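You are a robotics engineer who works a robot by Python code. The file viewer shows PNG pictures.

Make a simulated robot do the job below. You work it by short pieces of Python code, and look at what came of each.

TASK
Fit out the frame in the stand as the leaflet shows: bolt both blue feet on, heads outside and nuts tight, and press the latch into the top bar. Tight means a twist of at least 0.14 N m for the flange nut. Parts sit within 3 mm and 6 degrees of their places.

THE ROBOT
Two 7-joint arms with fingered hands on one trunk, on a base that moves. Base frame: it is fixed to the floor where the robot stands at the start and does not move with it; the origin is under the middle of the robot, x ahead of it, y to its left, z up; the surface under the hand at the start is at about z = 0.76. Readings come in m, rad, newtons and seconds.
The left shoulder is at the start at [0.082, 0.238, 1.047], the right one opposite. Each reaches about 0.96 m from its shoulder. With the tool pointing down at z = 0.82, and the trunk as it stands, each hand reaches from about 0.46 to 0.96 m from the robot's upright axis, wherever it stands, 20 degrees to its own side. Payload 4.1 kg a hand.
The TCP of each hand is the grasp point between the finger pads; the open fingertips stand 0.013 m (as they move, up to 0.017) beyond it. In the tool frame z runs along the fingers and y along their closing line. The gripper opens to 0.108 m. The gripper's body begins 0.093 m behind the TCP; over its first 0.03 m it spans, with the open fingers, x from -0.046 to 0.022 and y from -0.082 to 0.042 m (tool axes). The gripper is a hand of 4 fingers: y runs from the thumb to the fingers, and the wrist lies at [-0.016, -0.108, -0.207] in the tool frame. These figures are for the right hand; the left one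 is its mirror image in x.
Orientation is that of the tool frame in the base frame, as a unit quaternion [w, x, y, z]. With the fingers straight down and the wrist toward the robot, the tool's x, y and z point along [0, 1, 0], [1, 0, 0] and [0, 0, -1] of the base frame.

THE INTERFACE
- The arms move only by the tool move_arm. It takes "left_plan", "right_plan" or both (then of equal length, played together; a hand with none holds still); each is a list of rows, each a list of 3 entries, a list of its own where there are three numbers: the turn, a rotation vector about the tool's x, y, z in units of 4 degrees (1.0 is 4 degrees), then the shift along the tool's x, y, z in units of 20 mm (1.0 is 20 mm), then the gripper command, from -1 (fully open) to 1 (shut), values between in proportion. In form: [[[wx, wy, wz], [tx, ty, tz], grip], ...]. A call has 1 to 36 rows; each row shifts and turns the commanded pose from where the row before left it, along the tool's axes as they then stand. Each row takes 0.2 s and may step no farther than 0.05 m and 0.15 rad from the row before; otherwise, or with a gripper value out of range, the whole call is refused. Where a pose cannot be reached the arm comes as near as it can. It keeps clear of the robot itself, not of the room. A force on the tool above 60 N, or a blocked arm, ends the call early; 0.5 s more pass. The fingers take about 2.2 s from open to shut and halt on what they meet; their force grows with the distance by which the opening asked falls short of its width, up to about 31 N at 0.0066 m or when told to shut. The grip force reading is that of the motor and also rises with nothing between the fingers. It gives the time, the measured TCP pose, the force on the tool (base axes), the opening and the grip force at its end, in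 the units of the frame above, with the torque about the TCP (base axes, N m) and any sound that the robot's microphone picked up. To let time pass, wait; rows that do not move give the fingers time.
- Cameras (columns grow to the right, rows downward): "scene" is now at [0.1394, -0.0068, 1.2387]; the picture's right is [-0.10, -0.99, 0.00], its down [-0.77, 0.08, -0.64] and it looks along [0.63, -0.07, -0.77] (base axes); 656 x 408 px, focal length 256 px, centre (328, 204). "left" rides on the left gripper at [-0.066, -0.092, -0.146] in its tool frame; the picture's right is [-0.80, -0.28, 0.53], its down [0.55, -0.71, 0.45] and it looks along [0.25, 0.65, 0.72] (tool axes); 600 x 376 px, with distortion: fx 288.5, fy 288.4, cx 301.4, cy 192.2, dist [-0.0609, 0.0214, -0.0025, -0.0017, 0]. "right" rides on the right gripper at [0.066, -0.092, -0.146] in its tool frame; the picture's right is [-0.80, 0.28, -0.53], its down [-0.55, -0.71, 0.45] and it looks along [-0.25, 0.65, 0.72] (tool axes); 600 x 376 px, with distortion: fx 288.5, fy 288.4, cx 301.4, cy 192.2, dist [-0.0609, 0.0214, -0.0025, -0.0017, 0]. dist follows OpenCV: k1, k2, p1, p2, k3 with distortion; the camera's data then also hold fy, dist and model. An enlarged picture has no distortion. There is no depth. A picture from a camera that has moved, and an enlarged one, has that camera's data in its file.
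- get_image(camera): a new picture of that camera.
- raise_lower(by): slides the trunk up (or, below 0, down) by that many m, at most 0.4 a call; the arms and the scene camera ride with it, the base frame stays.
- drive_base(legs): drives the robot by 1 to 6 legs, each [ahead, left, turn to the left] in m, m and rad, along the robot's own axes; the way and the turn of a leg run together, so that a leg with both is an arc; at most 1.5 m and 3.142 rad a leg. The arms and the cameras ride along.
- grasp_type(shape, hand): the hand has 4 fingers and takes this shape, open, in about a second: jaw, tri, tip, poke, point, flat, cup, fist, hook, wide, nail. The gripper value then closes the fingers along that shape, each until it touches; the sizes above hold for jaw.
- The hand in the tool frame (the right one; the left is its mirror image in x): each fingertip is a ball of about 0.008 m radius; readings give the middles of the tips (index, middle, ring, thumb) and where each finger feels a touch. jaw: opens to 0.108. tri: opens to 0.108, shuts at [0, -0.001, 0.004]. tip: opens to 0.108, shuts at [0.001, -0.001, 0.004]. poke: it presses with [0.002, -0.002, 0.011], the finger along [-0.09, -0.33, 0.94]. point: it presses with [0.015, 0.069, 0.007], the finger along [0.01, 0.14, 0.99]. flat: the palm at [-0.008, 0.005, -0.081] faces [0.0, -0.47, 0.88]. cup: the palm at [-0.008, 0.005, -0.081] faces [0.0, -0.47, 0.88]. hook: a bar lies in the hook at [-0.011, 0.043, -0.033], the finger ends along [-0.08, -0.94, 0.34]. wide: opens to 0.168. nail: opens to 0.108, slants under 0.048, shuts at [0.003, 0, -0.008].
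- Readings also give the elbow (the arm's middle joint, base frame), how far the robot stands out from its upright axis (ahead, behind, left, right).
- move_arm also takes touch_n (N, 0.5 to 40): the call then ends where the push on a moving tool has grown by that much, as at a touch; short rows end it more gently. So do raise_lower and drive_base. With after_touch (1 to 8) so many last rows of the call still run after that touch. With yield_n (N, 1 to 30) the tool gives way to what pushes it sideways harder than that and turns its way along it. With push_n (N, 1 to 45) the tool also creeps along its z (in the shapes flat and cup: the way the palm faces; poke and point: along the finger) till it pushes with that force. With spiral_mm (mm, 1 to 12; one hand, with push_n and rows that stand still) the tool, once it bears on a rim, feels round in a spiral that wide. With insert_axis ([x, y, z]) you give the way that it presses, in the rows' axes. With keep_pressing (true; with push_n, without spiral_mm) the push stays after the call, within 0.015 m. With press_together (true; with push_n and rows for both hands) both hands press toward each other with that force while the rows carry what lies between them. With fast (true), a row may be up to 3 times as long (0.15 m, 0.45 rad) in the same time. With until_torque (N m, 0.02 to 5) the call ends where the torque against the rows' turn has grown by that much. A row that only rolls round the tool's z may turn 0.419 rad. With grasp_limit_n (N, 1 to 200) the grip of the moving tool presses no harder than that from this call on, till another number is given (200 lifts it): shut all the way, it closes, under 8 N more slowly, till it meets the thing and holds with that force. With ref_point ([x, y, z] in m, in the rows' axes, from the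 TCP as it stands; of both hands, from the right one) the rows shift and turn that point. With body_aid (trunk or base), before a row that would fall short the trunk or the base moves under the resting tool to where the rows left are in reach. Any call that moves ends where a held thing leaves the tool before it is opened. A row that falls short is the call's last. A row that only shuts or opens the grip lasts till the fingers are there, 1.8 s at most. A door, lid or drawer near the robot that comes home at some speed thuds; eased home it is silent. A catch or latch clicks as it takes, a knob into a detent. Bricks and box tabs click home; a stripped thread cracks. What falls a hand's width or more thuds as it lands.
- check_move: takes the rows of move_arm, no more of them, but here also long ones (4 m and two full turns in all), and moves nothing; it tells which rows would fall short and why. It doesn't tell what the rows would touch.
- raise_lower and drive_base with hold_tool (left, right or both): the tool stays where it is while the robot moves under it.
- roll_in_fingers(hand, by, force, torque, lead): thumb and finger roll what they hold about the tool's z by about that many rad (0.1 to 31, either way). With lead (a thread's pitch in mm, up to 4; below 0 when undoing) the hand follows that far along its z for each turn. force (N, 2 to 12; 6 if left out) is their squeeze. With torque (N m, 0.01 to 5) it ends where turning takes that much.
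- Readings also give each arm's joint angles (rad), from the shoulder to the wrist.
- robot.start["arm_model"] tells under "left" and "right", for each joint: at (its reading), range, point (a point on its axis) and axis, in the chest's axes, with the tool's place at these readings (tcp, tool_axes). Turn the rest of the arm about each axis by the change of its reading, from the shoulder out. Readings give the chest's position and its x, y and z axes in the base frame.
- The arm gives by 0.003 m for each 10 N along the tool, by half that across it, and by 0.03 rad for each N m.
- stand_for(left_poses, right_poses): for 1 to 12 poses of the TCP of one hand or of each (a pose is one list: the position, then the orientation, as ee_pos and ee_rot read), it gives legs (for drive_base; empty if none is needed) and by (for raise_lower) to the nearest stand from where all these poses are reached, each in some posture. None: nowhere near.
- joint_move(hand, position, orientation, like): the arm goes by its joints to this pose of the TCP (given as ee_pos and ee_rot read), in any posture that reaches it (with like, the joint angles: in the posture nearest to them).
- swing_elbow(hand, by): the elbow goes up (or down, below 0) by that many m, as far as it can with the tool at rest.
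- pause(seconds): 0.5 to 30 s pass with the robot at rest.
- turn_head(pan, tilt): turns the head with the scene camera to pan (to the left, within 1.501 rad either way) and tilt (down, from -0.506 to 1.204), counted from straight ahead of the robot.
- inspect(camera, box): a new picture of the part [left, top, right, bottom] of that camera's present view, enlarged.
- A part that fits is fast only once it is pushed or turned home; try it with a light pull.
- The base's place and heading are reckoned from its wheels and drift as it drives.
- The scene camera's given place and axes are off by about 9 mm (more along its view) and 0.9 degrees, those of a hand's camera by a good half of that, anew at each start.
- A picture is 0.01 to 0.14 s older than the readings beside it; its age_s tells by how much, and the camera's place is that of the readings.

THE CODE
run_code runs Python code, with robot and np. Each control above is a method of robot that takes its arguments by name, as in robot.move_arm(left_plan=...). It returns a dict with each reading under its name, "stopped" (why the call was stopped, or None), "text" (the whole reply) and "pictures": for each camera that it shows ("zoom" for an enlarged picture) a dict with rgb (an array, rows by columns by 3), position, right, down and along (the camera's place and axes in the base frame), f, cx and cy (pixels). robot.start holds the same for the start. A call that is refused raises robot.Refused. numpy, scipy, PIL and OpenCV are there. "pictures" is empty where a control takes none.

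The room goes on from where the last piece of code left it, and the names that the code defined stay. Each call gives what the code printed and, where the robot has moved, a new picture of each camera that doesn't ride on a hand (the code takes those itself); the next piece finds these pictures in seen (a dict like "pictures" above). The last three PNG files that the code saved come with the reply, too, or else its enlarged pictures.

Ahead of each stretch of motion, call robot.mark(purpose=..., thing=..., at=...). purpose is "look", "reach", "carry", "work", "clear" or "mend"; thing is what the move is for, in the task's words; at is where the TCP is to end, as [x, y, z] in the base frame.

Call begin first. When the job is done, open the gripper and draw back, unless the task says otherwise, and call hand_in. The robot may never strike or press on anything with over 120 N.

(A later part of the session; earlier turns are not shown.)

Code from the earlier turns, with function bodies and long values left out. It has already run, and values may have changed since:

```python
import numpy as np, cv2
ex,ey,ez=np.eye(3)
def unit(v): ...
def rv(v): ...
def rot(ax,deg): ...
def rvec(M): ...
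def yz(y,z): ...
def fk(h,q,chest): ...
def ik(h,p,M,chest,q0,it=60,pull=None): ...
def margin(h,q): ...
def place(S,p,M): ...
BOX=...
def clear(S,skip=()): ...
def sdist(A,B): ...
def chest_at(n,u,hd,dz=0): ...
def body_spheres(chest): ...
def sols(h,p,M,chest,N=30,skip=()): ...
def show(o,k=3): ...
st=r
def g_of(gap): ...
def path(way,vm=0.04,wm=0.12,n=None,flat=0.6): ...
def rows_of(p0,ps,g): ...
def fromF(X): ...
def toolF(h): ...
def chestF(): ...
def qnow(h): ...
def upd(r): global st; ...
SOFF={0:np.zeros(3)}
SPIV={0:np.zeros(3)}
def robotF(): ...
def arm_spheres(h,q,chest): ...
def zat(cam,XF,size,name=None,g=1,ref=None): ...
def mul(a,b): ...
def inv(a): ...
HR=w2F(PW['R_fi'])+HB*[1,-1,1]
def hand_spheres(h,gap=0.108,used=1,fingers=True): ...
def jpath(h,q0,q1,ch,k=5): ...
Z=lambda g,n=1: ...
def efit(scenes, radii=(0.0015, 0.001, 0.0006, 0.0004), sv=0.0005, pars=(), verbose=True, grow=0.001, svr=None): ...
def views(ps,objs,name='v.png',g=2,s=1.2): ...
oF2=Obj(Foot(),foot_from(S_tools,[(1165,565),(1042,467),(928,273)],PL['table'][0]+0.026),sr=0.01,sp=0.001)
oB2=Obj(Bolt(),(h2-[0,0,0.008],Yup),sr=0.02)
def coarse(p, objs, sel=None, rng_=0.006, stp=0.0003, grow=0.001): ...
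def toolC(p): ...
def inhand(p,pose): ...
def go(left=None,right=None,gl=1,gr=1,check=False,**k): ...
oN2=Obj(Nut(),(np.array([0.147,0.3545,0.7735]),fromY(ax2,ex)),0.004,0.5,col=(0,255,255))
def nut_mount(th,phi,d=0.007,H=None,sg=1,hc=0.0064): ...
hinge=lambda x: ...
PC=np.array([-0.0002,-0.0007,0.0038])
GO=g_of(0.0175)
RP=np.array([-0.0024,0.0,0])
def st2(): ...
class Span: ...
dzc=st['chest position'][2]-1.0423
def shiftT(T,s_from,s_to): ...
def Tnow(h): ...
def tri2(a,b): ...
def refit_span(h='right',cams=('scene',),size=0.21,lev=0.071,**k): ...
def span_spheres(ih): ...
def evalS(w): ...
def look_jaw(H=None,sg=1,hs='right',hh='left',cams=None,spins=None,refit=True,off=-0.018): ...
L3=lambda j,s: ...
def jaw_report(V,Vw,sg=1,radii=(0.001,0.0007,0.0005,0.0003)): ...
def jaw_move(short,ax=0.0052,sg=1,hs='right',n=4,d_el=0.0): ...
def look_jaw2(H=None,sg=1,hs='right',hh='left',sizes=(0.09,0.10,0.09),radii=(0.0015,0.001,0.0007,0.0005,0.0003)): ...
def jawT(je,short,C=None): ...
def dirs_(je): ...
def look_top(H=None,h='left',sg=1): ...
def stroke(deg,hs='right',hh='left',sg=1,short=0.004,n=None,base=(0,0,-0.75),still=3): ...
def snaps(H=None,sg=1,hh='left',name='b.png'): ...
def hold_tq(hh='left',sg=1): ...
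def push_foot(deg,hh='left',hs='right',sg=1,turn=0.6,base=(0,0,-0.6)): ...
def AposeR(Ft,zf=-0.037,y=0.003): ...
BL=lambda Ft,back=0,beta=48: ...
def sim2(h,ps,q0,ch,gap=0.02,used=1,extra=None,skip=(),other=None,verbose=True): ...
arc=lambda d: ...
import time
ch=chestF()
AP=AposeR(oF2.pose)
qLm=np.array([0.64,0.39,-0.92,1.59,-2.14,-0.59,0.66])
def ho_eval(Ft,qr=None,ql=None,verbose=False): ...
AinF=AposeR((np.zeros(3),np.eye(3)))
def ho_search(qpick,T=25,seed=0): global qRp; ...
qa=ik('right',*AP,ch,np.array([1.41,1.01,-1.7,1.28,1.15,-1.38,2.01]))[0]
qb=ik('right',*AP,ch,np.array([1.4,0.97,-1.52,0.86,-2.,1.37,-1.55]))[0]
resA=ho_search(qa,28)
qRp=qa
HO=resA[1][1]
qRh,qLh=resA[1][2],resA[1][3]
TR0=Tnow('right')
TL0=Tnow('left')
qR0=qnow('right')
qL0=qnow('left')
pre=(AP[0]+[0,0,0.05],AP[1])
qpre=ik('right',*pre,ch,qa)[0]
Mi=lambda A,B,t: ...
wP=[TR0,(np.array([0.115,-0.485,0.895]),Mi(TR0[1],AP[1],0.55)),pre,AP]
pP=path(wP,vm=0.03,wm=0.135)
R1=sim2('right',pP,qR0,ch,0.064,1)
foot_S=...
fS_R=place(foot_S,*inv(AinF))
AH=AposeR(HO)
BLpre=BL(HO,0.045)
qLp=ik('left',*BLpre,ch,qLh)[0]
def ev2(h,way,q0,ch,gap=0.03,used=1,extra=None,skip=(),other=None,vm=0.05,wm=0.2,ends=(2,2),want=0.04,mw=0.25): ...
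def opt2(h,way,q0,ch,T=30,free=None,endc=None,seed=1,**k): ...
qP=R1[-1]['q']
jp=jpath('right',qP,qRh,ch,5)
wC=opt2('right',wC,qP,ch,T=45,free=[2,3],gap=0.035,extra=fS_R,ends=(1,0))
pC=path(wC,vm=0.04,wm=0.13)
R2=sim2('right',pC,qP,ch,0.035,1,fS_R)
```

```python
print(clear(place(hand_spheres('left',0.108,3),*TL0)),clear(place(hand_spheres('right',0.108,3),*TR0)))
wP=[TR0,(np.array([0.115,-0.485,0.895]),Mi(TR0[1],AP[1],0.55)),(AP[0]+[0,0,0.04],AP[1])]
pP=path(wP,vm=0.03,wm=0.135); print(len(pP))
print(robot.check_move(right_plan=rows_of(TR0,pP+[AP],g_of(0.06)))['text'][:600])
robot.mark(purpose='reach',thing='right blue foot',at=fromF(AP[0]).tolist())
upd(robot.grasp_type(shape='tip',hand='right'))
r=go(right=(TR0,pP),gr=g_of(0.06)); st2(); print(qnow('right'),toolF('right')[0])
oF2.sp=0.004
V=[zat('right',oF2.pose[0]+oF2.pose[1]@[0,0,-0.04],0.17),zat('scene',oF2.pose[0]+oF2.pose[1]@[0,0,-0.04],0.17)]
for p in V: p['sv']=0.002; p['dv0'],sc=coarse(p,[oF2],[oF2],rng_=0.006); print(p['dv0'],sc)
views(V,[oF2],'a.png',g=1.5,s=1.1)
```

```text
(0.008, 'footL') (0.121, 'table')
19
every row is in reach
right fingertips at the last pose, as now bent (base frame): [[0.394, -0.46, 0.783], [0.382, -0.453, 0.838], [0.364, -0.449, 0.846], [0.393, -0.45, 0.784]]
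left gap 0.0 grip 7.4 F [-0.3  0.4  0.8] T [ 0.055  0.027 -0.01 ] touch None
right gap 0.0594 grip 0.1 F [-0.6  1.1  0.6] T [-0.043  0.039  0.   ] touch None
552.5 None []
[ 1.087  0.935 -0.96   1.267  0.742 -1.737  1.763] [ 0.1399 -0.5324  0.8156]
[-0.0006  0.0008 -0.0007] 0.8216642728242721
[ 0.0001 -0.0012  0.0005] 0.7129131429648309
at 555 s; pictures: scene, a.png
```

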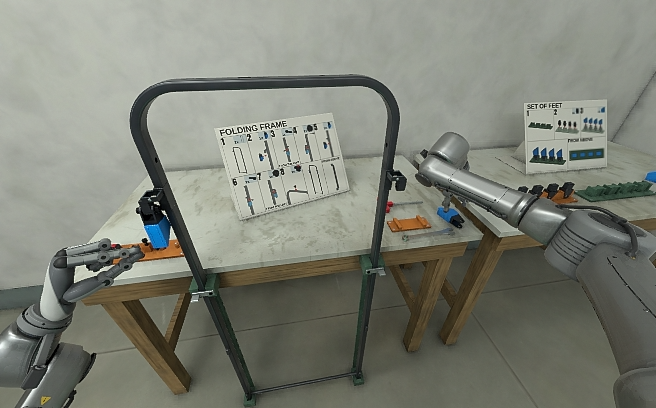

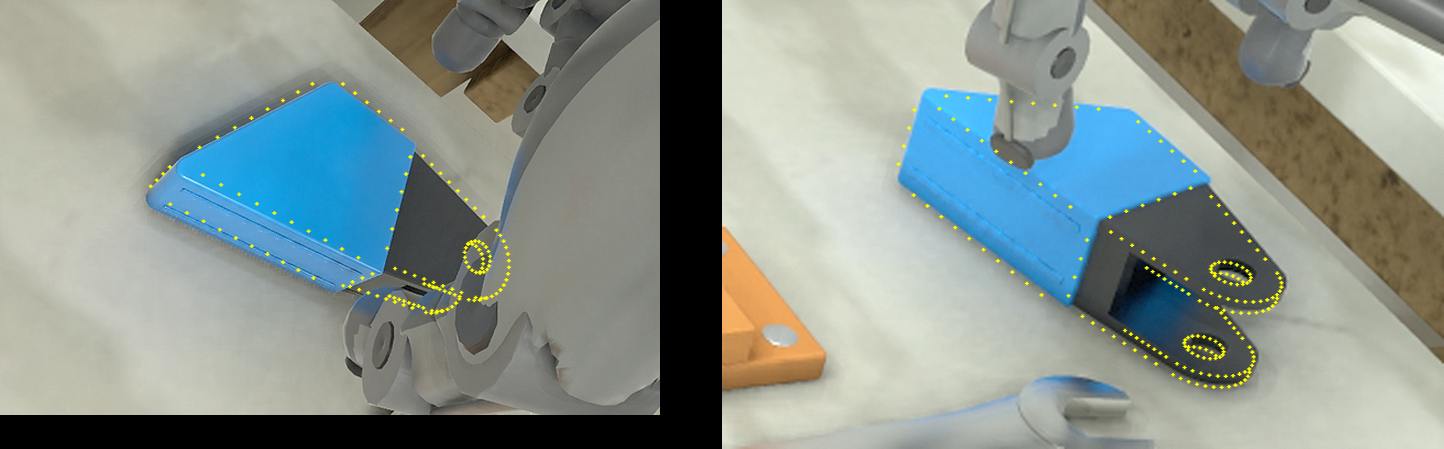

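```python
efit([(V,[oF2])],verbose=True); AP=AposeR(oF2.pose); print(AP[0])
T0=toolC(V[0]); ps=path([T0,AP],n=5)
upd(robot.move_arm(right_plan=rows_of(T0,ps,g_of(0.056))+Z(1,1),grasp_limit_n=18)); st2()
V=[zat('right',oF2.pose[0]+oF2.pose[1]@[0,0,-0.04],0.15),zat('scene',oF2.pose[0]+oF2.pose[1]@[0,0,-0.04],0.15)]
for p in V: p['sv']=0.002; p['dv0'],sc=coarse(p,[oF2],[oF2],rng_=0.004)
efit([(V,[oF2])],verbose=True,grow=-0.003); views(V,[oF2],'a.png',g=1.5,s=1.1)
inF=inhand(V[0],oF2.pose); print(inF[0]*1000,inF[1].round(3),inv(AinF)[0]*1000)
```

```text
Foot pos [ 0.1057 -0.5381  0.7732] d [-0.36  0.58  0.95] rot [0.12 0.08 0.07] +- [0.18 0.19 0.26] n [47, 191]
views [[0.1, 1.11, 0.02], [-0.19, -0.97, 0.22]] {}
[ 0.1425 -0.5332  0.776 ]
left gap 0.0 grip 7.8 F [ 0.7 -0.8  0.4] T [0.004 0.022 0.   ] touch None
right gap 0.0373 grip 17.7 F [ 0.   0.3 -1.1] T [0.019 0.006 0.   ] touch [[0.0012, 0.0176, 0.0048], None, None, [-0.0015, -0.0204, 0.0029]]
558.9 None []
Foot pos [ 0.1063 -0.5377  0.7733] d [0.59 0.42 0.13] rot [0.22 0.16 0.76] +- [0.16 0.17 0.23] n [38, 190]
views [[-0.41, 1.65, -0.13], [0.56, -1.55, 0.17]] {}
[-37.2828  -4.6777   2.881 ] [[ 0.03   0.005 -1.   ]
 [ 0.999  0.01   0.03 ]
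 [ 0.01  -1.    -0.005]] [-37.0526  -2.2594   3.    ]
at 560 s; pictures: scene, a.png
```

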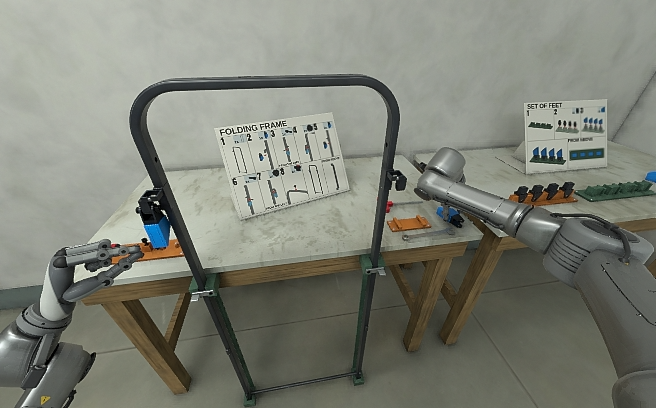

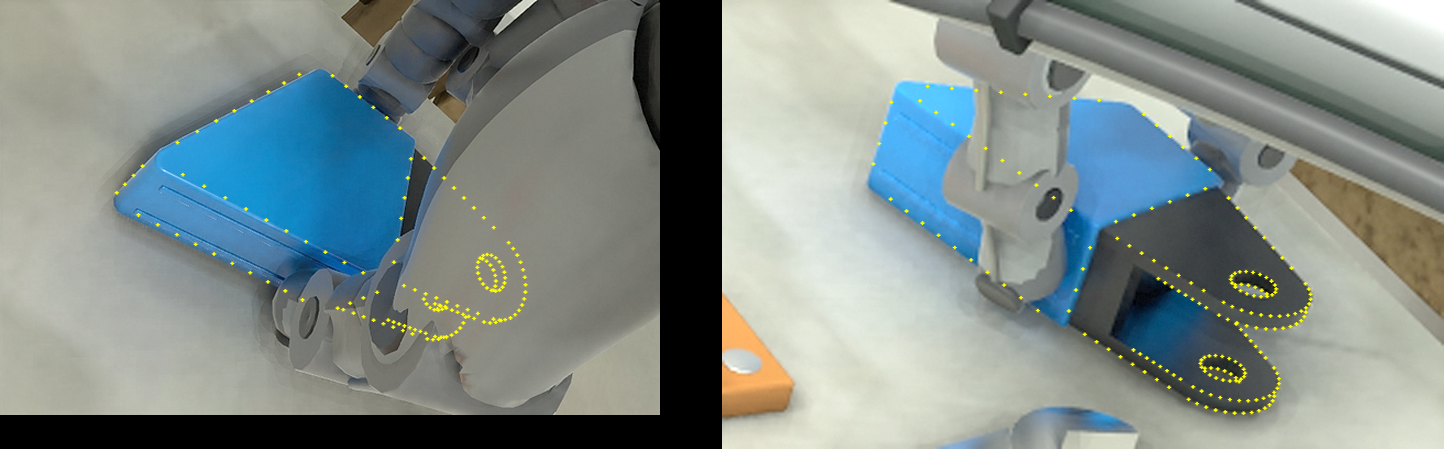

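```python
TR0=toolC(V[0]); qR0=qnow('right'); AH=mul(HO,inv(inF)); wC=[TR0]+wC[1:-1]+[AH]; fS_R=place(foot_S,*inF)
pC=path(wC,vm=0.036,wm=0.12); n=len(pC); R2=sim2('right',pC,qR0,ch,0.035,1,fS_R)
BLpre=BL(HO,0.04); qLp=ik('left',*BLpre,ch,qLh)[0]
jp=jpath('left',qL0,qLp,ch,4); wL=[TL0,(jp[1][0]+[-0.045,0.02,0],jp[1][1]),(jp[2][0]+[-0.04,0.02,0],jp[2][1]),BLpre]
pL=path(wL,n=n); RL=sim2('left',pL,qL0,ch,0.045,2,other=[r['S'] for r in R2])
print([round(float(r['ch'][0]),3) for r in RL]); print([round(float(r['mu']),3) for r in RL]); print([round(float(r['m']),2) for r in RL])
print(robot.check_move(right_plan=rows_of(TR0,pC,1),left_plan=rows_of(TL0,pL,g_of(0.045)))['text'][:800])
for b in (0.03,0.02,0.01,0.0):
    for g in (0.045,0.04,0.026): print(b,g,round(sdist(place(hand_spheres('left',g,2),*BL(HO,b)),place(hand_spheres('right',0.037,1),*AH)),4),end=' | ')
```

```text
right n 22 err 0.0002 margin 0.10 arm (0.062, 'brR', 14) hand (0.014, 'table', 0) obj (-0.001, 'table', 0) body 0.263 mutual 9.000 maxdq 0.39 q end [ 1.72  0.69 -1.6   2.    1.89 -1.85  1.52]
left n 22 err 0.0002 margin 0.33 arm (0.094, 'footL', 14) hand (0.015, 'footL', 0) obj (9.0, '', 0) body 0.206 mutual 0.015 maxdq 0.09 q end [ 0.52  0.6  -0.7   2.15 -1.74  0.85  0.66]
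[0.015, 0.022, 0.03, 0.042, 0.059, 0.081, 0.103, 0.108, 0.113, 0.119, 0.127, 0.136, 0.145, 0.154, 0.157, 0.152, 0.15, 0.15, 0.152, 0.154, 0.157, 0.158]
[0.346, 0.346, 0.346, 0.346, 0.346, 0.346, 0.347, 0.347, 0.347, 0.342, 0.294, 0.241, 0.184, 0.134, 0.095, 0.066, 0.04, 0.036, 0.049, 0.024, 0.015, 0.015]
[0.64, 0.62, 0.59, 0.56, 0.52, 0.48, 0.45, 0.42, 0.39, 0.37, 0.35, 0.34, 0.33, 0.33, 0.34, 0.34, 0.35, 0.35, 0.36, 0.36, 0.36, 0.36]
every row is in reach
left fingertips at the last pose, as now bent (base frame): [[0.211, 0.035, 0.839], [0.195, 0.099, 0.856], [0.187, 0.103, 0.872], [0.219, 0.039, 0.845]]
right fingertips at the last pose, as now bent (base frame): [[0.233, -0.036, 0.834], [0.273, -0.017, 0.891], [0.275, -0.028, 0.907], [0.207, -0.011, 0.868]]
0.03 0.045 0.0203 | 0.03 0.04 0.0208 | 0.03 0.026 0.0213 | 0.02 0.045 0.0145 | 0.02 0.04 0.0149 | 0.02 0.026 0.0152 | 0.01 0.045 0.011 | 0.01 0.04 0.0108 | 0.01 0.026 0.0111 | 0.0 0.045 0.01 | 0.0 0.04 0.0097 | 0.0 0.026 0.01 |
at 560 s; pictures: scene
```

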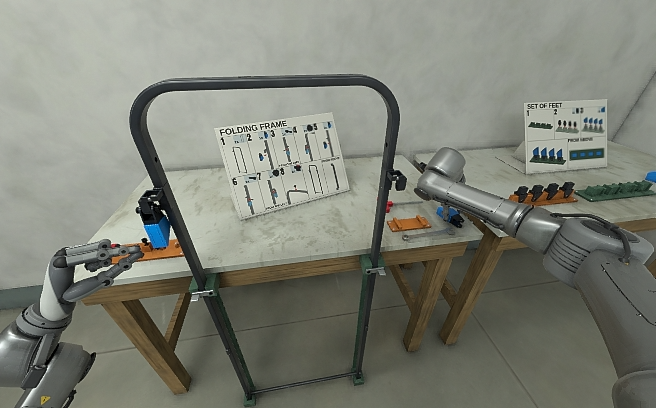

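```python
BLpre=BL(HO,0.048); wL[-1]=BLpre; pL=path(wL,n=n+2); pC2=pC+[pC[-1]]*2
robot.mark(purpose='carry',thing='right blue foot',at=fromF(AH[0]).tolist())
upd(robot.grasp_type(shape='tri',hand='left')); st2()
r=go(left=(TL0,pL),right=(TR0,pC2),gl=g_of(0.046),gr=1); st2(); print(qnow('right'),qnow('left'))
oF2.pose=mul(Tnow('right'),inF); c=oF2.pose[0]+oF2.pose[1]@[0,0,-0.04]
V=[zat('right',c,0.15),zat('left',c,0.15),zat('scene',c,0.15)]
for p in V: p['sv']=0.002; p['dv0'],sc=coarse(p,[oF2],[oF2],rng_=0.005); print(p['dv0'],sc)
efit([(V,[oF2])],verbose=True,grow=-0.003); views(V,[oF2],'a.png',g=1.5,s=1.1)
inF2=inhand(V[0],oF2.pose); print(inF2[0]*1000,inF2[1].round(3))
```

```text
left gap 0.1002 grip 0.0 F [ 0.6 -0.2  0.6] T [-0.003  0.01  -0.01 ] touch None
right gap 0.0338 grip 18.2 F [-0.8  0.1  0.1] T [-0.022  0.004 -0.02 ] touch [[0.0003, 0.0184, 0.0045], None, None, [-0.0001, -0.0206, 0.0024]]
560.8 None []
left gap 0.047 grip 0.1 F [0.1 0.7 0.1] T [-0.006  0.019  0.   ] touch None
right gap 0.0336 grip 18.4 F [ 0.3 -0.4 -0.7] T [-0.01  -0.003 -0.01 ] touch [[0.0014, 0.0179, 0.0037], None, None, [-0.0009, -0.0198, 0.0031]]
566.9 None []
[ 1.819  0.693 -1.712  2.028  1.937 -1.738  1.504] [ 0.51   0.621 -0.705  2.176 -1.742  0.85   0.672]
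[-0.0004  0.0005 -0.0005] 0.5271764022866797
[ 0.0025 -0.0001 -0.0034] 0.7334764386778425
[0.0002 0.0008 0.0002] 0.5273635524743346
Foot pos [-0.142 -0.193  0.875] d [ 1.44  0.49 -1.28] rot [-0.14  0.84  0.35] +- [0.16 0.15 0.12] n [39, 68, 160]
views [[-0.75, 0.25, 1.16], [0.94, 0.16, -0.94], [0.17, -0.3, -0.54]] {}
[-36.659   -4.4254   2.1201] [[ 0.037  0.016 -0.999]
 [ 0.999  0.019  0.038]
 [ 0.019 -1.    -0.016]]
at 567 s; pictures: scene, a.png
```

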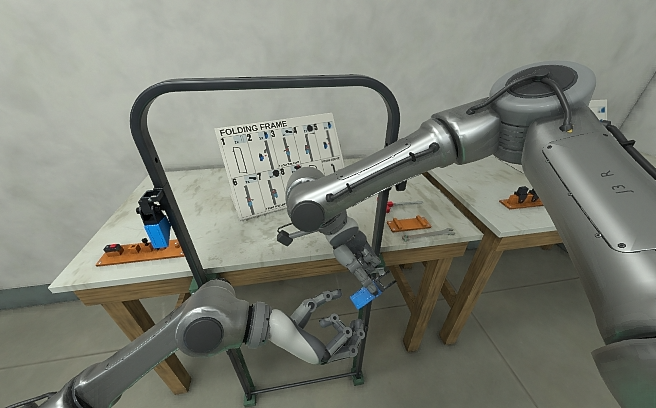

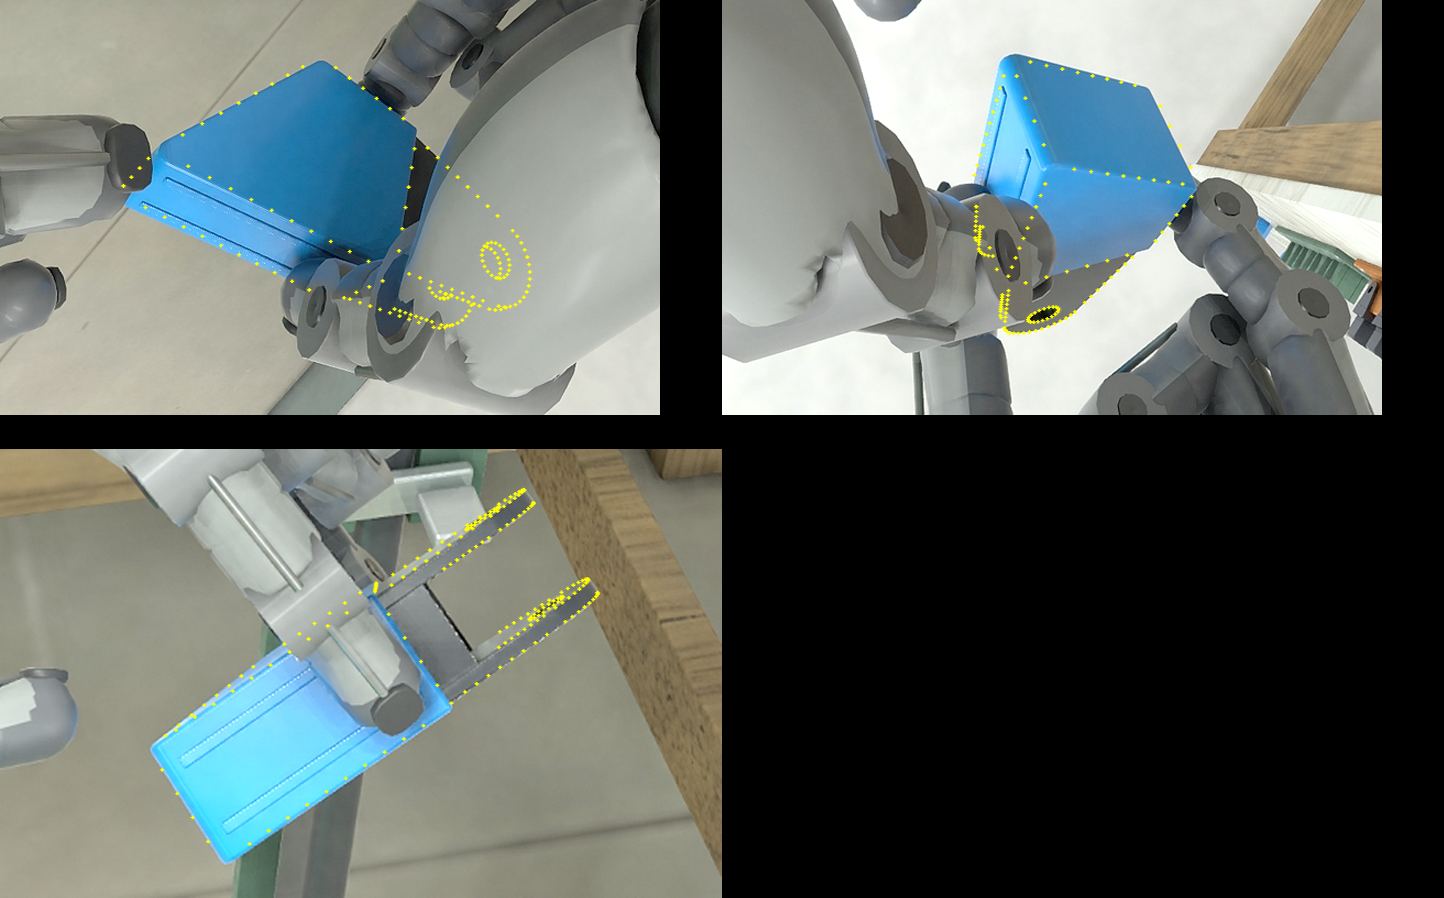

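```python
iL=inhand(V[1],oF2.pose); TL0=toolC(V[1]); FtL=mul(TL0,iL); TB=mul(BL(FtL),([0,0.001,0],np.eye(3)))
print((TL0[1].T@(TB[0]-TL0[0])*1000).round(1),np.degrees(rvec(TL0[1].T@TB[1])).round(1))
ps=path([TL0,mul(TB,([0,0,-0.022],np.eye(3))),TB],n=6)
robot.mark(purpose='reach',thing='right blue foot',at=fromF(TB[0]).tolist())
upd(robot.move_arm(left_plan=rows_of(TL0,ps,g_of(0.042))+Z(1,1),grasp_limit_n=28)); st2()
V=[zat('right',c,0.15),zat('left',c,0.15),zat('scene',c,0.15)]
for p in V: p['sv']=0.002; p['dv0'],sc=coarse(p,[oF2],[oF2],rng_=0.004)
efit([(V,[oF2])],verbose=True,grow=-0.003); views(V,[oF2],'a.png',g=1.5,s=1.1)
iL=inhand(V[1],oF2.pose); print(iL[0]*1000,iL[1].round(3))
print([None if t is None else (iL[1].T@(np.array(t)-iL[0])*1000).round(1) for t in st['left_touch']])
```

```text
[ 2.1  1.1 47.7] [-0.1 -0.4 -0.4]
left gap 0.02 grip 27.9 F [ 0.  -0.1  0.3] T [-0.033  0.042 -0.02 ] touch [[-0.0099, 0.0128, 0.004], [0.0088, 0.0127, 0.0039], None, [0.0007, -0.0144, 0.0027]]
right gap 0.0336 grip 18.2 F [ 0.   0.6 -1.4] T [ 0.015 -0.016  0.01 ] touch [[0.0015, 0.0176, 0.0039], None, None, [-0.0012, -0.02, 0.0027]]
570.4 None []
Foot pos [-0.1421 -0.1933  0.8743] d [-0.16 -0.33 -0.73] rot [ 0.43 -0.19 -0.17] +- [0.13 0.14 0.11] n [34, 74, 151]
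views [[-0.98, 0.17, 1.45], [0.96, 0.0, -1.16], [0.01, -0.25, -0.48]] {}
[37.2569  0.1785 49.2278] [[-0.747  0.008  0.664]
 [-0.003 -1.     0.009]
 [ 0.664  0.005  0.747]]
[array([  5.2, -13.2, -65. ]), array([ -8.9, -13. , -52.7]), None, array([ -3.5,  14.1, -59.2])]
at 570 s; pictures: scene, a.png
```

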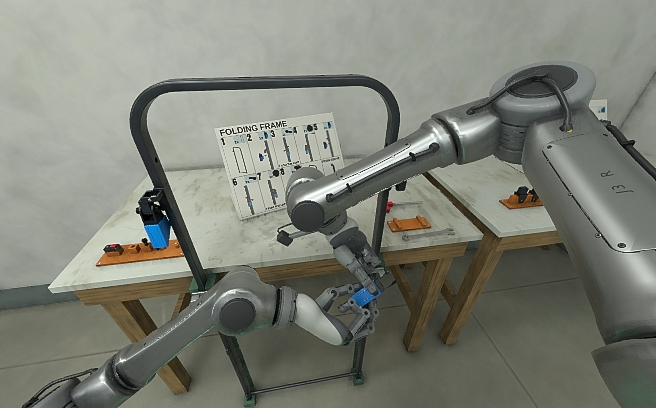

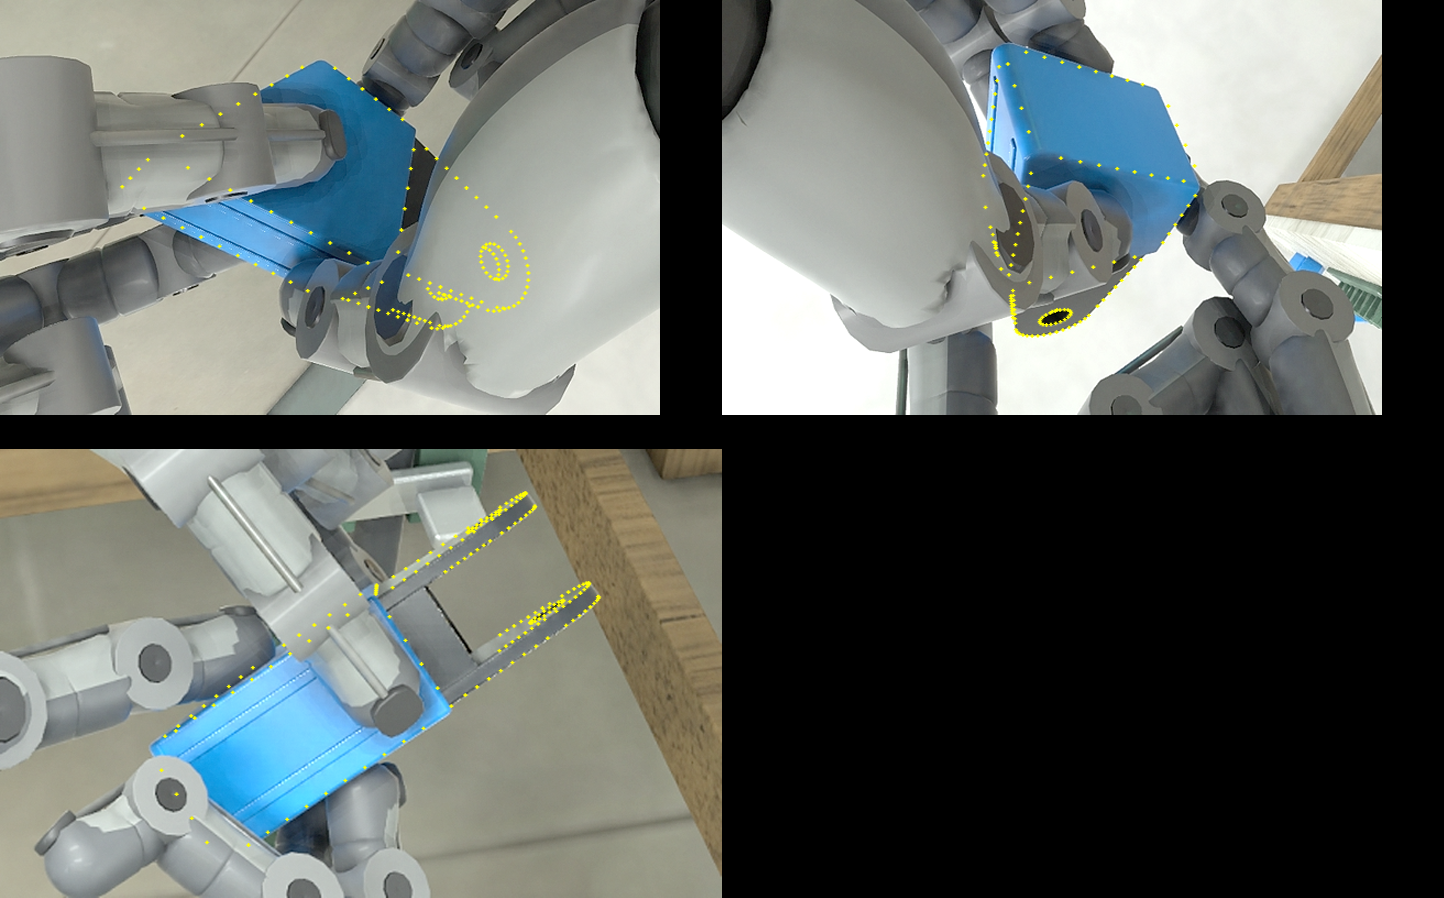

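```python
print(SOFF,SPIV); print(oB2.pose, PC, RP, GO)
for k in ('inb','inB','ib','inN','inn'):
    if k in globals(): print(k,globals()[k])
def bolt_pick(psi,B=None,hc=0.0045):
    B=oB2.pose[0] if B is None else B; y=np.array([np.cos(np.radians(psi)),np.sin(np.radians(psi)),0]); M=yz(y,-ez)
    return B+[0,0,hc]-M@np.array([0.0005,-0.0008,0.0035]),M
qR0=qnow('right'); out=[]
def s2_eval(s,psi,q0,verbose=False):
    c=chest_at(*s,dzc); T=bolt_pick(psi); q,e=ik('right',*T,c,q0,it=40)
    if e>0.002: return 99,None
    T2=(T[0]+[0,0,0.06],T[1]); q2,e2=ik('right',*T2,c,q,it=15)
    S=np.vstack([arm_spheres('right',q,c),arm_spheres('right',q2,c),place(hand_spheres('right',0.03,1,False),*T)]); cl=clear(S); m=min(margin('right',q),margin('right',q2)); b=sdist(arm_spheres('right',q,c)[4:],body_spheres(c))
    cost_=2*np.hypot(s[0]+0.62,s[1])+abs(s[2])/100+40*hinge(0.06-cl[0])+6*hinge(0.4-m)+0.15*np.abs(q-qR0).max()+30*hinge(0.08-b)+300*e2
    if verbose: print('%.2f'%cost_,np.round(s,2),round(psi),cl,'m %.2f'%m,q.round(2))
    return cost_,q
rs=np.random.RandomState(0); t0=time.time()
while time.time()-t0<15:
    s=np.array([rs.uniform(-0.7,-0.45),rs.uniform(0.2,0.6),rs.uniform(-20,50)]); psi=rs.uniform(-90,90); c_,q=s2_eval(s,psi,qR0+rs.randn(7)*0.6)
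    if q is not None: out.append([c_,s,psi,q])
out.sort(key=lambda x:x[0]); out=out[:5]; t0=time.time()
while time.time()-t0<15:
    for x in out:
        s=x[1]+rs.randn(3)*[0.015,0.02,3]; s[0]=min(s[0],-0.45); psi=x[2]+rs.randn()*6; c_,q=s2_eval(s,psi,x[3]+rs.randn(7)*0.08)
        if c_<x[0]: x[:]=[c_,s,psi,q]
for x in out: s2_eval(x[1],x[2],x[3],True)
print(st['stands out'])
```

```text
{0: array([0., 0., 0.]), 1: array([ 0.0002, -0.0007,  0.0017]), 2: array([-0.0015, -0.0045,  0.0023]), 3: array([ 0.0007, -0.0039,  0.0038])} {0: array([0., 0., 0.]), 1: array([-0.204 , -0.0035,  0.    ]), 2: array([-0.126 ,  0.6193,  0.    ]), 3: array([-0.1593,  0.2599,  0.    ])}
(array([0.1482, 0.3886, 0.8005]), array([[ 0.9999, -0.0161, -0.0001],
       [-0.0001,  0.0014, -1.    ],
       [ 0.0161,  0.9999,  0.0014]])) [-0.0002 -0.0007  0.0038] [-0.0024  0.      0.    ] 0.6759259259259258
inB (array([-0.0394,  0.0013,  0.0461]), array([[ 0.7107,  0.0176, -0.7033],
       [ 0.0041,  0.9996,  0.0292],
       [ 0.7035, -0.0237,  0.7103]]))
inN (array([-0.0025, -0.0022,  0.0086]), array([[-0.1231,  0.4963,  0.8594],
       [-0.991 , -0.0165, -0.1325],
       [-0.0516, -0.868 ,  0.4939]]))
0.91 [-0.68  0.22 20.64] -56 (0.061, 'footL') m 0.40 [ 1.64  0.11 -2.05  0.44  1.7  -1.5   1.98]
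0.85 [-0.65  0.32  0.82] -46 (0.061, 'footL') m 0.41 [ 1.78  0.01 -2.02  0.75  1.62 -1.32  1.93]
0.82 [-0.67  0.31  0.34] -28 (0.06, 'footL') m 0.41 [ 1.81  0.01 -2.13  0.76  1.68 -1.06  1.68]
0.75 [-0.59  0.29  0.17] -43 (0.06, 'footL') m 0.41 [ 1.97  0.03 -2.16  1.11  1.75 -1.19  2.14]
0.82 [-0.65  0.27  6.19] -44 (0.062, 'footL') m 0.42 [ 1.8   0.02 -2.13  0.72  1.73 -1.28  1.92]
[0.578, 0.289, 0.466, 0.389]
at 570 s; pictures: none, as the robot has not moved
```

```python
BOX['footR']=([-0.021,-0.275,0.91],[0.024,-0.239,1.008])
def headT(roll,H=HR,sg=-1,out=0.0165):
    M=yz(-ez,-sg*ey)@rot(ez,roll); return (H+[0,sg*out,-0.001]-M@np.array([0.0024,0,0]),M)
def roll_range(s,seeds,mm=0.18):
    c=chest_at(*s,dzc); best=[]
    for r0,q0 in seeds:
        q,e=ik('right',*headT(r0),c,q0,it=60)
        if e>0.002 or margin('right',q)<mm: continue
        lim=[]
        for d in (-1,1):
            qq=q.copy(); r_=r0
            for k in range(30):
                qn,e=ik('right',*headT(r_+d*12),c,qq,it=8); Sa=arm_spheres('right',qn,c)
                if e>0.001 or margin('right',qn)<mm or clear(Sa)[0]<0.035 or sdist(Sa[4:],body_spheres(c))<0.06 or np.abs(qn-qq).max()>0.6: break
                qq=qn; r_+=d*12
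            lim.append(r_)
        best.append((lim[1]-lim[0],lim,r0,q.round(2).tolist()))
    return sorted(best,reverse=True)[:2]
rs=np.random.RandomState(0)
seeds=[(0,np.array([0.8,0.8,-1.0,1.5,1.0,0.,1.0])),(90,np.array([0.3,0.8,-0.5,1.5,0.5,0.5,1.0])),(-90,np.array([0.8,0.8,-1,1.5,0.,-0.5,0])),(180,np.array([0.0,0.6,0,1.8,0.3,0.8,1.5])),(0,np.array([1.5,0.9,-1.5,1.5,1.5,-1,1.5])),(180,np.array([0.0,0.6,0,1.8,0.3,0.8,-1.5]))]
TM=mul((HR,np.eye(3)),inv(iL))
for s in [(-0.62,-0.05,0),(-0.62,-0.2,0),(-0.62,-0.35,0),(-0.55,-0.2,0),(-0.55,-0.35,0),(-0.6,-0.2,15),(-0.6,-0.3,20),(-0.6,-0.1,-15)]:
    c=chest_at(*s,dzc); q,e=ik('left',*TM,c,qLm); print(s,'left mount',round(e,4),round(margin('left',q),2),q.round(2)); print('    ',roll_range(s,seeds))
```

```text
(-0.62, -0.05, 0) left mount 0.0 0.48 [ 0.73  0.08 -0.94  1.31 -2.19 -0.62  0.59]
     [(240, [-204, 36], 0, [1.14, 1.36, -0.88, 1.74, 2.43, -1.19, 2.12]), (216, [-204, 12], 0, [1.36, 1.41, -1.2, 1.72, 2.57, -1.11, 1.99])]
(-0.62, -0.2, 0) left mount 0.0 0.72 [ 0.63  0.44 -0.92  1.61 -2.14 -0.61  0.69]
     [(504, [-108, 396], 180, [0.71, 0.68, -0.74, 1.48, 0.14, 1.01, 1.15]), (480, [-102, 378], 90, [1.11, 0.72, -0.95, 1.05, -0.31, 1.74, -0.01])]
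(-0.62, -0.35, 0) left mount 0.0 0.71 [ 0.58  0.81 -0.91  1.74 -2.15 -0.74  0.93]
     [(468, [-120, 348], 180, [0.76, 0.34, -0.69, 1.39, -0.11, 0.85, 1.19]), (456, [-102, 354], 90, [1.17, 0.45, -0.91, 0.99, -0.43, 1.56, 0.04])]
(-0.55, -0.2, 0) left mount 0.0001 0.72 [ 0.49  0.43 -0.92  1.8  -2.12 -0.56  0.53]
     [(348, [-102, 246], 90, [0.93, 0.79, -0.78, 1.4, -0.4, 1.58, 0.11]), (96, [180, 276], 180, [0.47, 0.48, -0.38, 1.65, -0.35, 0.96, 1.51])]
(-0.55, -0.35, 0) left mount 0.0 0.58 [ 0.44  0.84 -0.89  1.93 -2.13 -0.71  0.79]
     [(408, [-90, 318], 90, [1.13, 0.63, -1.06, 1.39, -0.31, 1.3, 0.01]), (384, [-96, 288], 180, [0.62, 0.37, -0.69, 1.66, -0.18, 0.7, 1.2])]
(-0.6, -0.2, 15) left mount 0.0 0.62 [ 0.79  0.22 -1.08  1.46 -2.22 -0.62  0.82]
     [(360, [-108, 252], 180, [0.32, 0.92, -0.42, 1.78, 0.17, 0.92, 1.11]), (348, [-102, 246], 90, [0.7, 1.02, -0.53, 1.41, -0.39, 1.63, 0.11])]
(-0.6, -0.3, 20) left mount 0.0 0.62 [ 0.84  0.37 -1.13  1.51 -2.25 -0.69  1.  ]
     [(420, [-168, 252], 180, [0.31, 0.69, -0.3, 1.8, -0.12, 0.76, 1.24]), (384, [-144, 240], 180, [0.32, 0.8, -0.4, 1.84, 0.08, 0.74, 1.07])]
(-0.6, -0.1, -15) left mount 0.0 0.78 [ 0.46  0.38 -0.76  1.69 -2.08 -0.57  0.39]
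     [(252, [-204, 48], 0, [1.26, 0.9, -0.85, 1.67, 2.2, -1.24, 2.29]), (228, [-204, 24], 0, [1.49, 0.98, -1.21, 1.64, 2.46, -1.07, 2.11])]
at 570 s; pictures: none, as the robot has not moved
```

```python
print(oN2.pose)
def nut2_pick(th,phi,hc=0.0064,N=None):
    N=oN2.pose if N is None else N; a=N[1][:,1]*np.sign(N[1][2,1]); y=rot(a,phi)@unit(ex-a*a[0]); w=np.cross(a,y)   # w: roughly up-right
    w=-w if w[2]<0 else w
    z=-(a*np.cos(np.radians(th))+w*np.sin(np.radians(th))); M=yz(y,z); return N[0]+a*hc-M@PC,M
for s in [(-0.62,-0.1,0),(-0.62,-0.2,0),(-0.58,-0.2,0),(-0.6,-0.17,5)]:
    c=chest_at(*s,dzc); print(s)
    for th in (35,):
        T=nut2_pick(th,0); print(' pick',T[1][:,2].round(2)); show(sols('left',*T,c,N=20,skip=('tray','nut2')),2)
    for phi in (0,180):
        T=nut_mount(35,phi if phi==0 else 0,0.007,HR,-1)
        if phi==180: T=(T[0],T[1]@rot(ez,180))
        print(' mount',phi,clear(place(hand_spheres('left',0.013,1),*T),('footR',))); show(sols('left',*T,c,N=20),2)
```

```text
(array([0.1492, 0.3617, 0.7716]), array([[ 0.9283, -0.1145,  0.3537],
       [ 0.3264,  0.7064, -0.6281],
       [-0.1779,  0.6985,  0.6931]]))
(-0.62, -0.1, 0)
 pick [ 0.09 -0.18 -0.98]
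   [ 1.51  1.23 -2.19  1.16 -0.33  0.23  2.68] m 0.33 (0.085, 'footL') body 0.35 elbow [-0.28  0.42  1.12]
   [ 1.49  1.23 -2.16  1.15 -0.38  0.25  2.72] m 0.28 (0.085, 'footL') body 0.35 elbow [-0.28  0.42  1.12]
 mount 0 (-0.017, 'brR')
   [ 1.09  0.41 -0.56  1.82 -2.18  1.35  0.27] m 0.66 (0.064, 'bar') body 0.29 elbow [-0.18  0.21  0.92]
   [ 1.14  0.48 -0.64  1.82 -2.14  1.27  0.32] m 0.70 (0.061, 'bar') body 0.29 elbow [-0.17  0.22  0.95]
 mount 180 (-0.017, 'brR')
   [ 0.6   0.28 -0.54  1.97  2.22  0.03 -1.54] m 0.54 (0.124, 'footR') body 0.21 elbow [-0.3   0.21  0.76]
   [ 0.6   0.28 -0.52  1.95  2.33  0.01 -1.65] m 0.53 (0.124, 'footR') body 0.21 elbow [-0.3   0.2   0.76]
(-0.62, -0.2, 0)
 pick [ 0.09 -0.18 -0.98]
   [ 1.24  1.24 -1.82  0.82 -0.39  0.51  2.52] m 0.49 (0.086, 'footL') body 0.36 elbow [-0.29  0.34  1.06]
   [ 1.39  1.23 -2.17  0.91  0.03  0.43  2.29] m 0.39 (0.087, 'footL') body 0.36 elbow [-0.28  0.33  1.09]
 mount 0 (-0.017, 'brR')
   [ 0.99  0.66 -0.5   1.92 -2.    1.28  0.18] m 0.59 (0.068, 'bar') body 0.31 elbow [-0.21  0.2   0.93]
   [ 0.99  0.65 -0.49  1.92 -2.    1.29  0.18] m 0.59 (0.068, 'bar') body 0.31 elbow [-0.21  0.2   0.92]
 mount 180 (-0.017, 'brR')
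   [ 0.44  0.29 -0.55  1.91  0.03  0.18  0.58] m 0.60 (0.124, 'footR') body 0.19 elbow [-0.35  0.12  0.73]
   [ 0.41  0.19 -0.45  1.8  -0.49  0.29  1.04] m 0.59 (0.107, 'clR') body 0.16 elbow [-0.36  0.09  0.72]
(-0.58, -0.2, 0)
 pick [ 0.09 -0.18 -0.98]
   [ 1.13  1.36 -1.61  1.   -0.66  0.48  2.67] m 0.33 (0.085, 'footL') body 0.36 elbow [-0.3   0.37  1.07]
   [ 0.93  1.32 -1.18  0.94 -1.02  0.62  2.82] m 0.18 (0.084, 'footL') body 0.36 elbow [-0.3   0.37  1.03]
 mount 0 (-0.017, 'brR')
   [ 1.02  0.73 -0.57  2.05 -1.99  1.26  0.33] m 0.46 (0.061, 'bar') body 0.27 elbow [-0.17  0.22  0.95]
   [ 0.99  0.69 -0.52  2.05 -2.01  1.31  0.3 ] m 0.46 (0.062, 'bar') body 0.27 elbow [-0.18  0.21  0.93]
 mount 180 (-0.017, 'brR')
   [ 0.35  0.23 -0.51  1.95 -0.43  0.21  0.96] m 0.57 (0.111, 'clR') body 0.16 elbow [-0.35  0.1   0.71]
   [ 0.35  0.23 -0.52  1.95 -0.39  0.2   0.92] m 0.56 (0.113, 'clR') body 0.16 elbow [-0.35  0.1   0.71]
(-0.6, -0.17, 5)
 pick [ 0.09 -0.18 -0.98]
   [ 1.29  1.17 -1.77  0.92 -0.63  0.47  2.72] m 0.28 (0.085, 'footL') body 0.36 elbow [-0.3   0.38  1.07]
   [ 1.34  1.2  -1.67  1.29  1.69 -0.42  0.43] m 0.90 (0.017, 'footL') body 0.36 elbow [-0.3   0.38  1.09]
 mount 0 (-0.017, 'brR')
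   [ 1.01  0.42 -0.48  1.89 -2.12  1.4   0.16] m 0.61 (0.069, 'bar') body 0.28 elbow [-0.2   0.19  0.9 ]
   [ 1.01  0.42 -0.48  1.89 -2.12  1.4   0.16] m 0.61 (0.069, 'bar') body 0.28 elbow [-0.2   0.18  0.9 ]
 mount 180 (-0.017, 'brR')
   [ 0.56  0.34 -0.53  2.05  2.16 -0.02 -1.4 ] m 0.47 (0.124, 'footR') body 0.22 elbow [-0.32  0.19  0.76]
   [ 0.6   0.4  -0.67  2.08  1.73  0.13 -0.97] m 0.43 (0.124, 'footR') body 0.24 elbow [-0.31  0.2   0.77]
at 570 s; pictures: none, as the robot has not moved
```

```python
S1=np.array(robotF()); S2=np.array([-0.62,0.34,0.]); S3=np.array([-0.62,-0.2,0.]); ch=chestF(); ch2=chest_at(*S2,dzc)
del BOX['footR']
TR0=Tnow('right'); TL0=Tnow('left'); qR0=qnow('right'); qL0=qnow('left')
psiB=-35; TBp=bolt_pick(psiB)
at1=lambda T,s=S2: shiftT(T,tuple(s),tuple(S1))
TRt=at1((np.array([-0.10,0.41,0.885]),TBp[1])); FtT=at1((np.array([-0.15,0.34+0.27,0.95]),rot(ez,-20))); TLt=mul(FtT,inv(iL)); fS_L=place(foot_S,*iL)
print(TRt[0],TLt[0],np.degrees(np.linalg.norm(rvec(TRt[1]@TR0[1].T))),np.degrees(np.linalg.norm(rvec(TLt[1]@TL0[1].T))))
Rb=mul(TR0,([0,0,-0.035],np.eye(3)))
wR=[TR0,Rb,((Rb[0]+TRt[0])/2+[0.01,-0.02,0.04],Mi(TR0[1],TRt[1],0.5)),TRt]; n=18
wL=[TL0,((TL0[0]+TLt[0])/2+[-0.04,0,-0.03],Mi(TL0[1],TLt[1],0.5)),TLt]
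pR=[TR0]*1+path(wR,n=n); pL=[TL0]*4+path(wL,n=n-3)
RL=sim2('left',pL,qL0,ch,0.02,2,fS_L); RR=sim2('right',pR,qR0,ch,0.05,1,other=[r['S'] for r in RL]); print([round(float(r['mu']),3) for r in RR]); print([round(float(r['m']),2) for r in RR]); print([round(float(r['m']),2) for r in RL])
TRt2=shiftT(TRt,tuple(S1),tuple(S2)); SL2=np.vstack([arm_spheres('left',RL[-1]['q'],ch2),place(np.vstack([hand_spheres('left',0.02,2),fS_L]),*shiftT(TLt,tuple(S1),tuple(S2)))])
p2=path([TRt2,(TBp[0]+[-0.05,0.01,0.06],TBp[1]),(TBp[0]+[0,0,0.03],TBp[1]),TBp],vm=0.035); R3=sim2('right',p2,RR[-1]['q'],ch2,0.03,1,skip=('bolt2',),other=[SL2]); print([round(float(r['m']),2) for r in R3]); print([round(float(r['ca'][0]),3) for r in R3])
```

```text
[-0.0658  0.0404  0.885 ] [-0.1092  0.2444  0.8885] 64.35159818027283 61.83989289015007
left n 19 err 0.0001 margin 0.36 arm (0.111, 'clL', 6) hand (0.074, 'footL', 18) obj (0.056, 'footL', 18) body 0.163 mutual 9.000 maxdq 0.25 q end [-0.18  0.42 -0.02  1.84 -0.48  1.17 -0.81]
right n 19 err 0.0001 margin 0.22 arm (0.043, 'bar', 8) hand (0.067, 'legR', 2) obj (9.0, '', 0) body 0.192 mutual 0.002 maxdq 0.11 q end [ 2.05  0.41 -1.71  2.06  1.5  -1.55  2.63]
[0.002, 0.003, 0.009, 0.018, 0.03, 0.035, 0.035, 0.035, 0.042, 0.053, 0.067, 0.081, 0.094, 0.103, 0.112, 0.097, 0.087, 0.082, 0.081]
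[0.27, 0.26, 0.24, 0.22, 0.22, 0.23, 0.26, 0.29, 0.32, 0.36, 0.39, 0.41, 0.43, 0.45, 0.44, 0.44, 0.45, 0.4, 0.38]
[0.46, 0.46, 0.46, 0.46, 0.44, 0.41, 0.38, 0.36, 0.37, 0.38, 0.4, 0.44, 0.47, 0.51, 0.55, 0.59, 0.63, 0.66, 0.67]
right n 11 err 0.0001 margin 0.40 arm (0.026, 'footL', 10) hand (0.016, 'nut2', 10) obj (9.0, '', 0) body 0.195 mutual 0.082 maxdq 0.14 q end [ 1.77  0.23 -1.87  1.18  1.34 -1.3   2.01]
[0.4, 0.46, 0.5, 0.53, 0.55, 0.58, 0.61, 0.64, 0.66, 0.65, 0.64]
[0.127, 0.123, 0.119, 0.108, 0.096, 0.084, 0.073, 0.061, 0.042, 0.032, 0.026]
at 570 s; pictures: 1246_zoom.png, 1247_zoom.png
```

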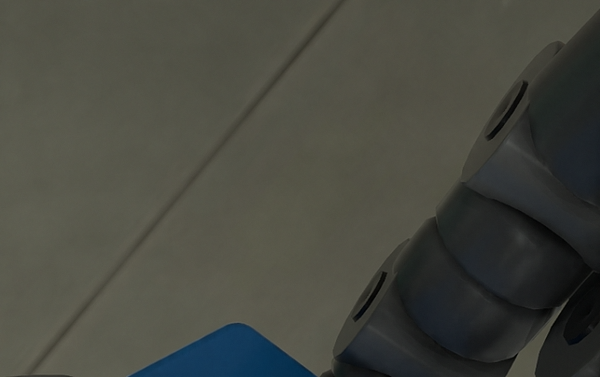

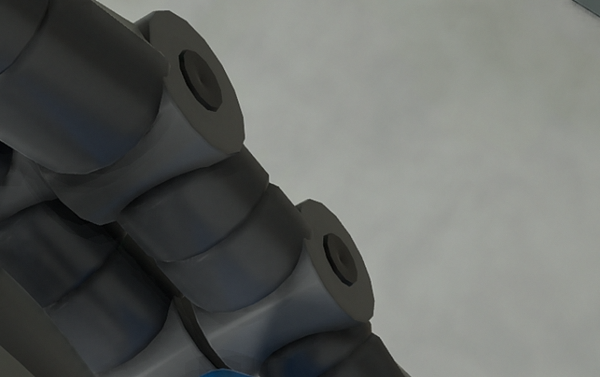

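```python
S2=np.array([-0.62,0.40,0.]); ch2=chest_at(*S2,dzc); ch3=chest_at(*S3,dzc)
at1=lambda T,s=S2: shiftT(T,tuple(s),tuple(S1)); s12=lambda T:shiftT(T,tuple(S1),tuple(S2)); s23=lambda T:shiftT(T,tuple(S2),tuple(S3)); s32=lambda T:shiftT(T,tuple(S3),tuple(S2))
trv=lambda R_:sum(np.abs(a['q']-b['q']).max() for a,b in zip(R_,R_[1:]))
TRt=at1((np.array([-0.11,0.41,0.885]),TBp[1])); Ft0=mul(TL0,iL)
wR=[TR0,Rb,((Rb[0]+TRt[0])/2+[-0.005,-0.02,0.03],Mi(TR0[1],TRt[1],0.5)),TRt]; n=16; pR=[TR0]+path(wR,n=n)
for (yy,zz,t) in [(0.2,0.86,0.0),(0.2,0.86,0.3),(0.16,0.82,0.3),(0.2,0.9,0.6),(0.16,0.85,1.0)]:
    TLt=(at1((np.array([-0.17,S2[1]+yy,zz]),np.eye(3)))[0],Mi(TL0[1],TM[1],t))
    pL=[TL0]*4+path([TL0,((TL0[0]+TLt[0])/2+[-0.02,0,-0.02],Mi(TL0[1],TLt[1],0.5)),TLt],n=n-3)
    RL=sim2('left',pL,qL0,ch,0.02,2,fS_L,verbose=False); RR=sim2('right',pR,qR0,ch,0.05,1,other=[r['S'] for r in RL],verbose=False)
    SL2=np.vstack([arm_spheres('left',RL[-1]['q'],ch2),place(np.vstack([hand_spheres('left',0.02,2),fS_L]),*s12(TLt))])
    p2=path([s12(TRt),(TBp[0]+[-0.05,0.01,0.06],TBp[1]),(TBp[0]+[0,0,0.03],TBp[1]),TBp],vm=0.035); R3=sim2('right',p2,RR[-1]['q'],ch2,0.03,1,skip=('bolt2',),other=[SL2],verbose=False)
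    TLt2=(TM[0]+[-0.10,0,-0.01],TM[1]); RL2=sim2('left',path([s23(s12(TLt)),TLt2],n=16)+path([TLt2,TM],n=5),RL[-1]['q'],ch3,0.02,2,verbose=False)
    print((yy,zz,t),'mu %.3f %.3f'%(min(r['mu'] for r in RR[5:]),min(r['mu'] for r in R3)),'mL %.2f %.2f'%(min(r['m'] for r in RL),min(r['m'] for r in RL2)),'travel %.1f %.1f'%(trv(RL),trv(RL2)),'maxdq %.2f'%max(np.abs(a['q']-b['q']).max() for a,b in zip(RL2,RL2[1:])),RL[-1]['q'].round(2),RL2[-1]['q'].round(2),'R arm',min(r['ca'] for r in RR),min(r['ca'] for r in R3),'b %.3f'%min(r['b'] for r in RL+RL2))
```

```text
(0.2, 0.86, 0.0) mu 0.032 0.098 mL 0.36 0.08 travel 0.8 1.8 maxdq 0.17 [ 0.07  1.07 -0.19  2.01 -0.94  1.14 -0.1 ] [ 0.15 -0.32 -0.26  1.58 -1.04  0.64 -1.14] R arm (0.06, 'bar') (0.027, 'footL') b -0.070
(0.2, 0.86, 0.3) mu 0.027 0.096 mL 0.33 0.09 travel 1.1 1.5 maxdq 0.12 [-0.16  0.86 -0.11  2.07 -0.91  0.93 -0.35] [ 0.16 -0.31 -0.28  1.59 -1.02  0.62 -1.16] R arm (0.06, 'bar') (0.027, 'footL') b -0.066
(0.16, 0.82, 0.3) mu 0.034 0.079 mL 0.36 0.10 travel 1.1 1.4 maxdq 0.10 [-0.14  0.79 -0.24  2.05 -0.99  0.87 -0.4 ] [ 0.16 -0.3  -0.29  1.59 -1.01  0.62 -1.16] R arm (0.06, 'bar') (0.027, 'footL') b -0.064
(0.2, 0.9, 0.6) mu 0.011 0.057 mL 0.29 0.10 travel 1.3 1.2 maxdq 0.08 [-0.25  0.59 -0.07  2.15 -0.88  0.78 -0.53] [ 0.16 -0.3  -0.29  1.59 -1.    0.61 -1.17] R arm (0.06, 'bar') (0.027, 'footL') b -0.064
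(0.16, 0.85, 1.0) mu 0.022 0.091 mL 0.36 0.15 travel 1.9 0.6 maxdq 0.07 [-0.36  0.05 -0.21  1.97 -0.73  0.86 -1.18] [ 0.17 -0.25 -0.34  1.6  -0.91  0.56 -1.22] R arm (0.06, 'bar') (0.027, 'footL') b -0.048
at 570 s; pictures: none, as the robot has not moved
```

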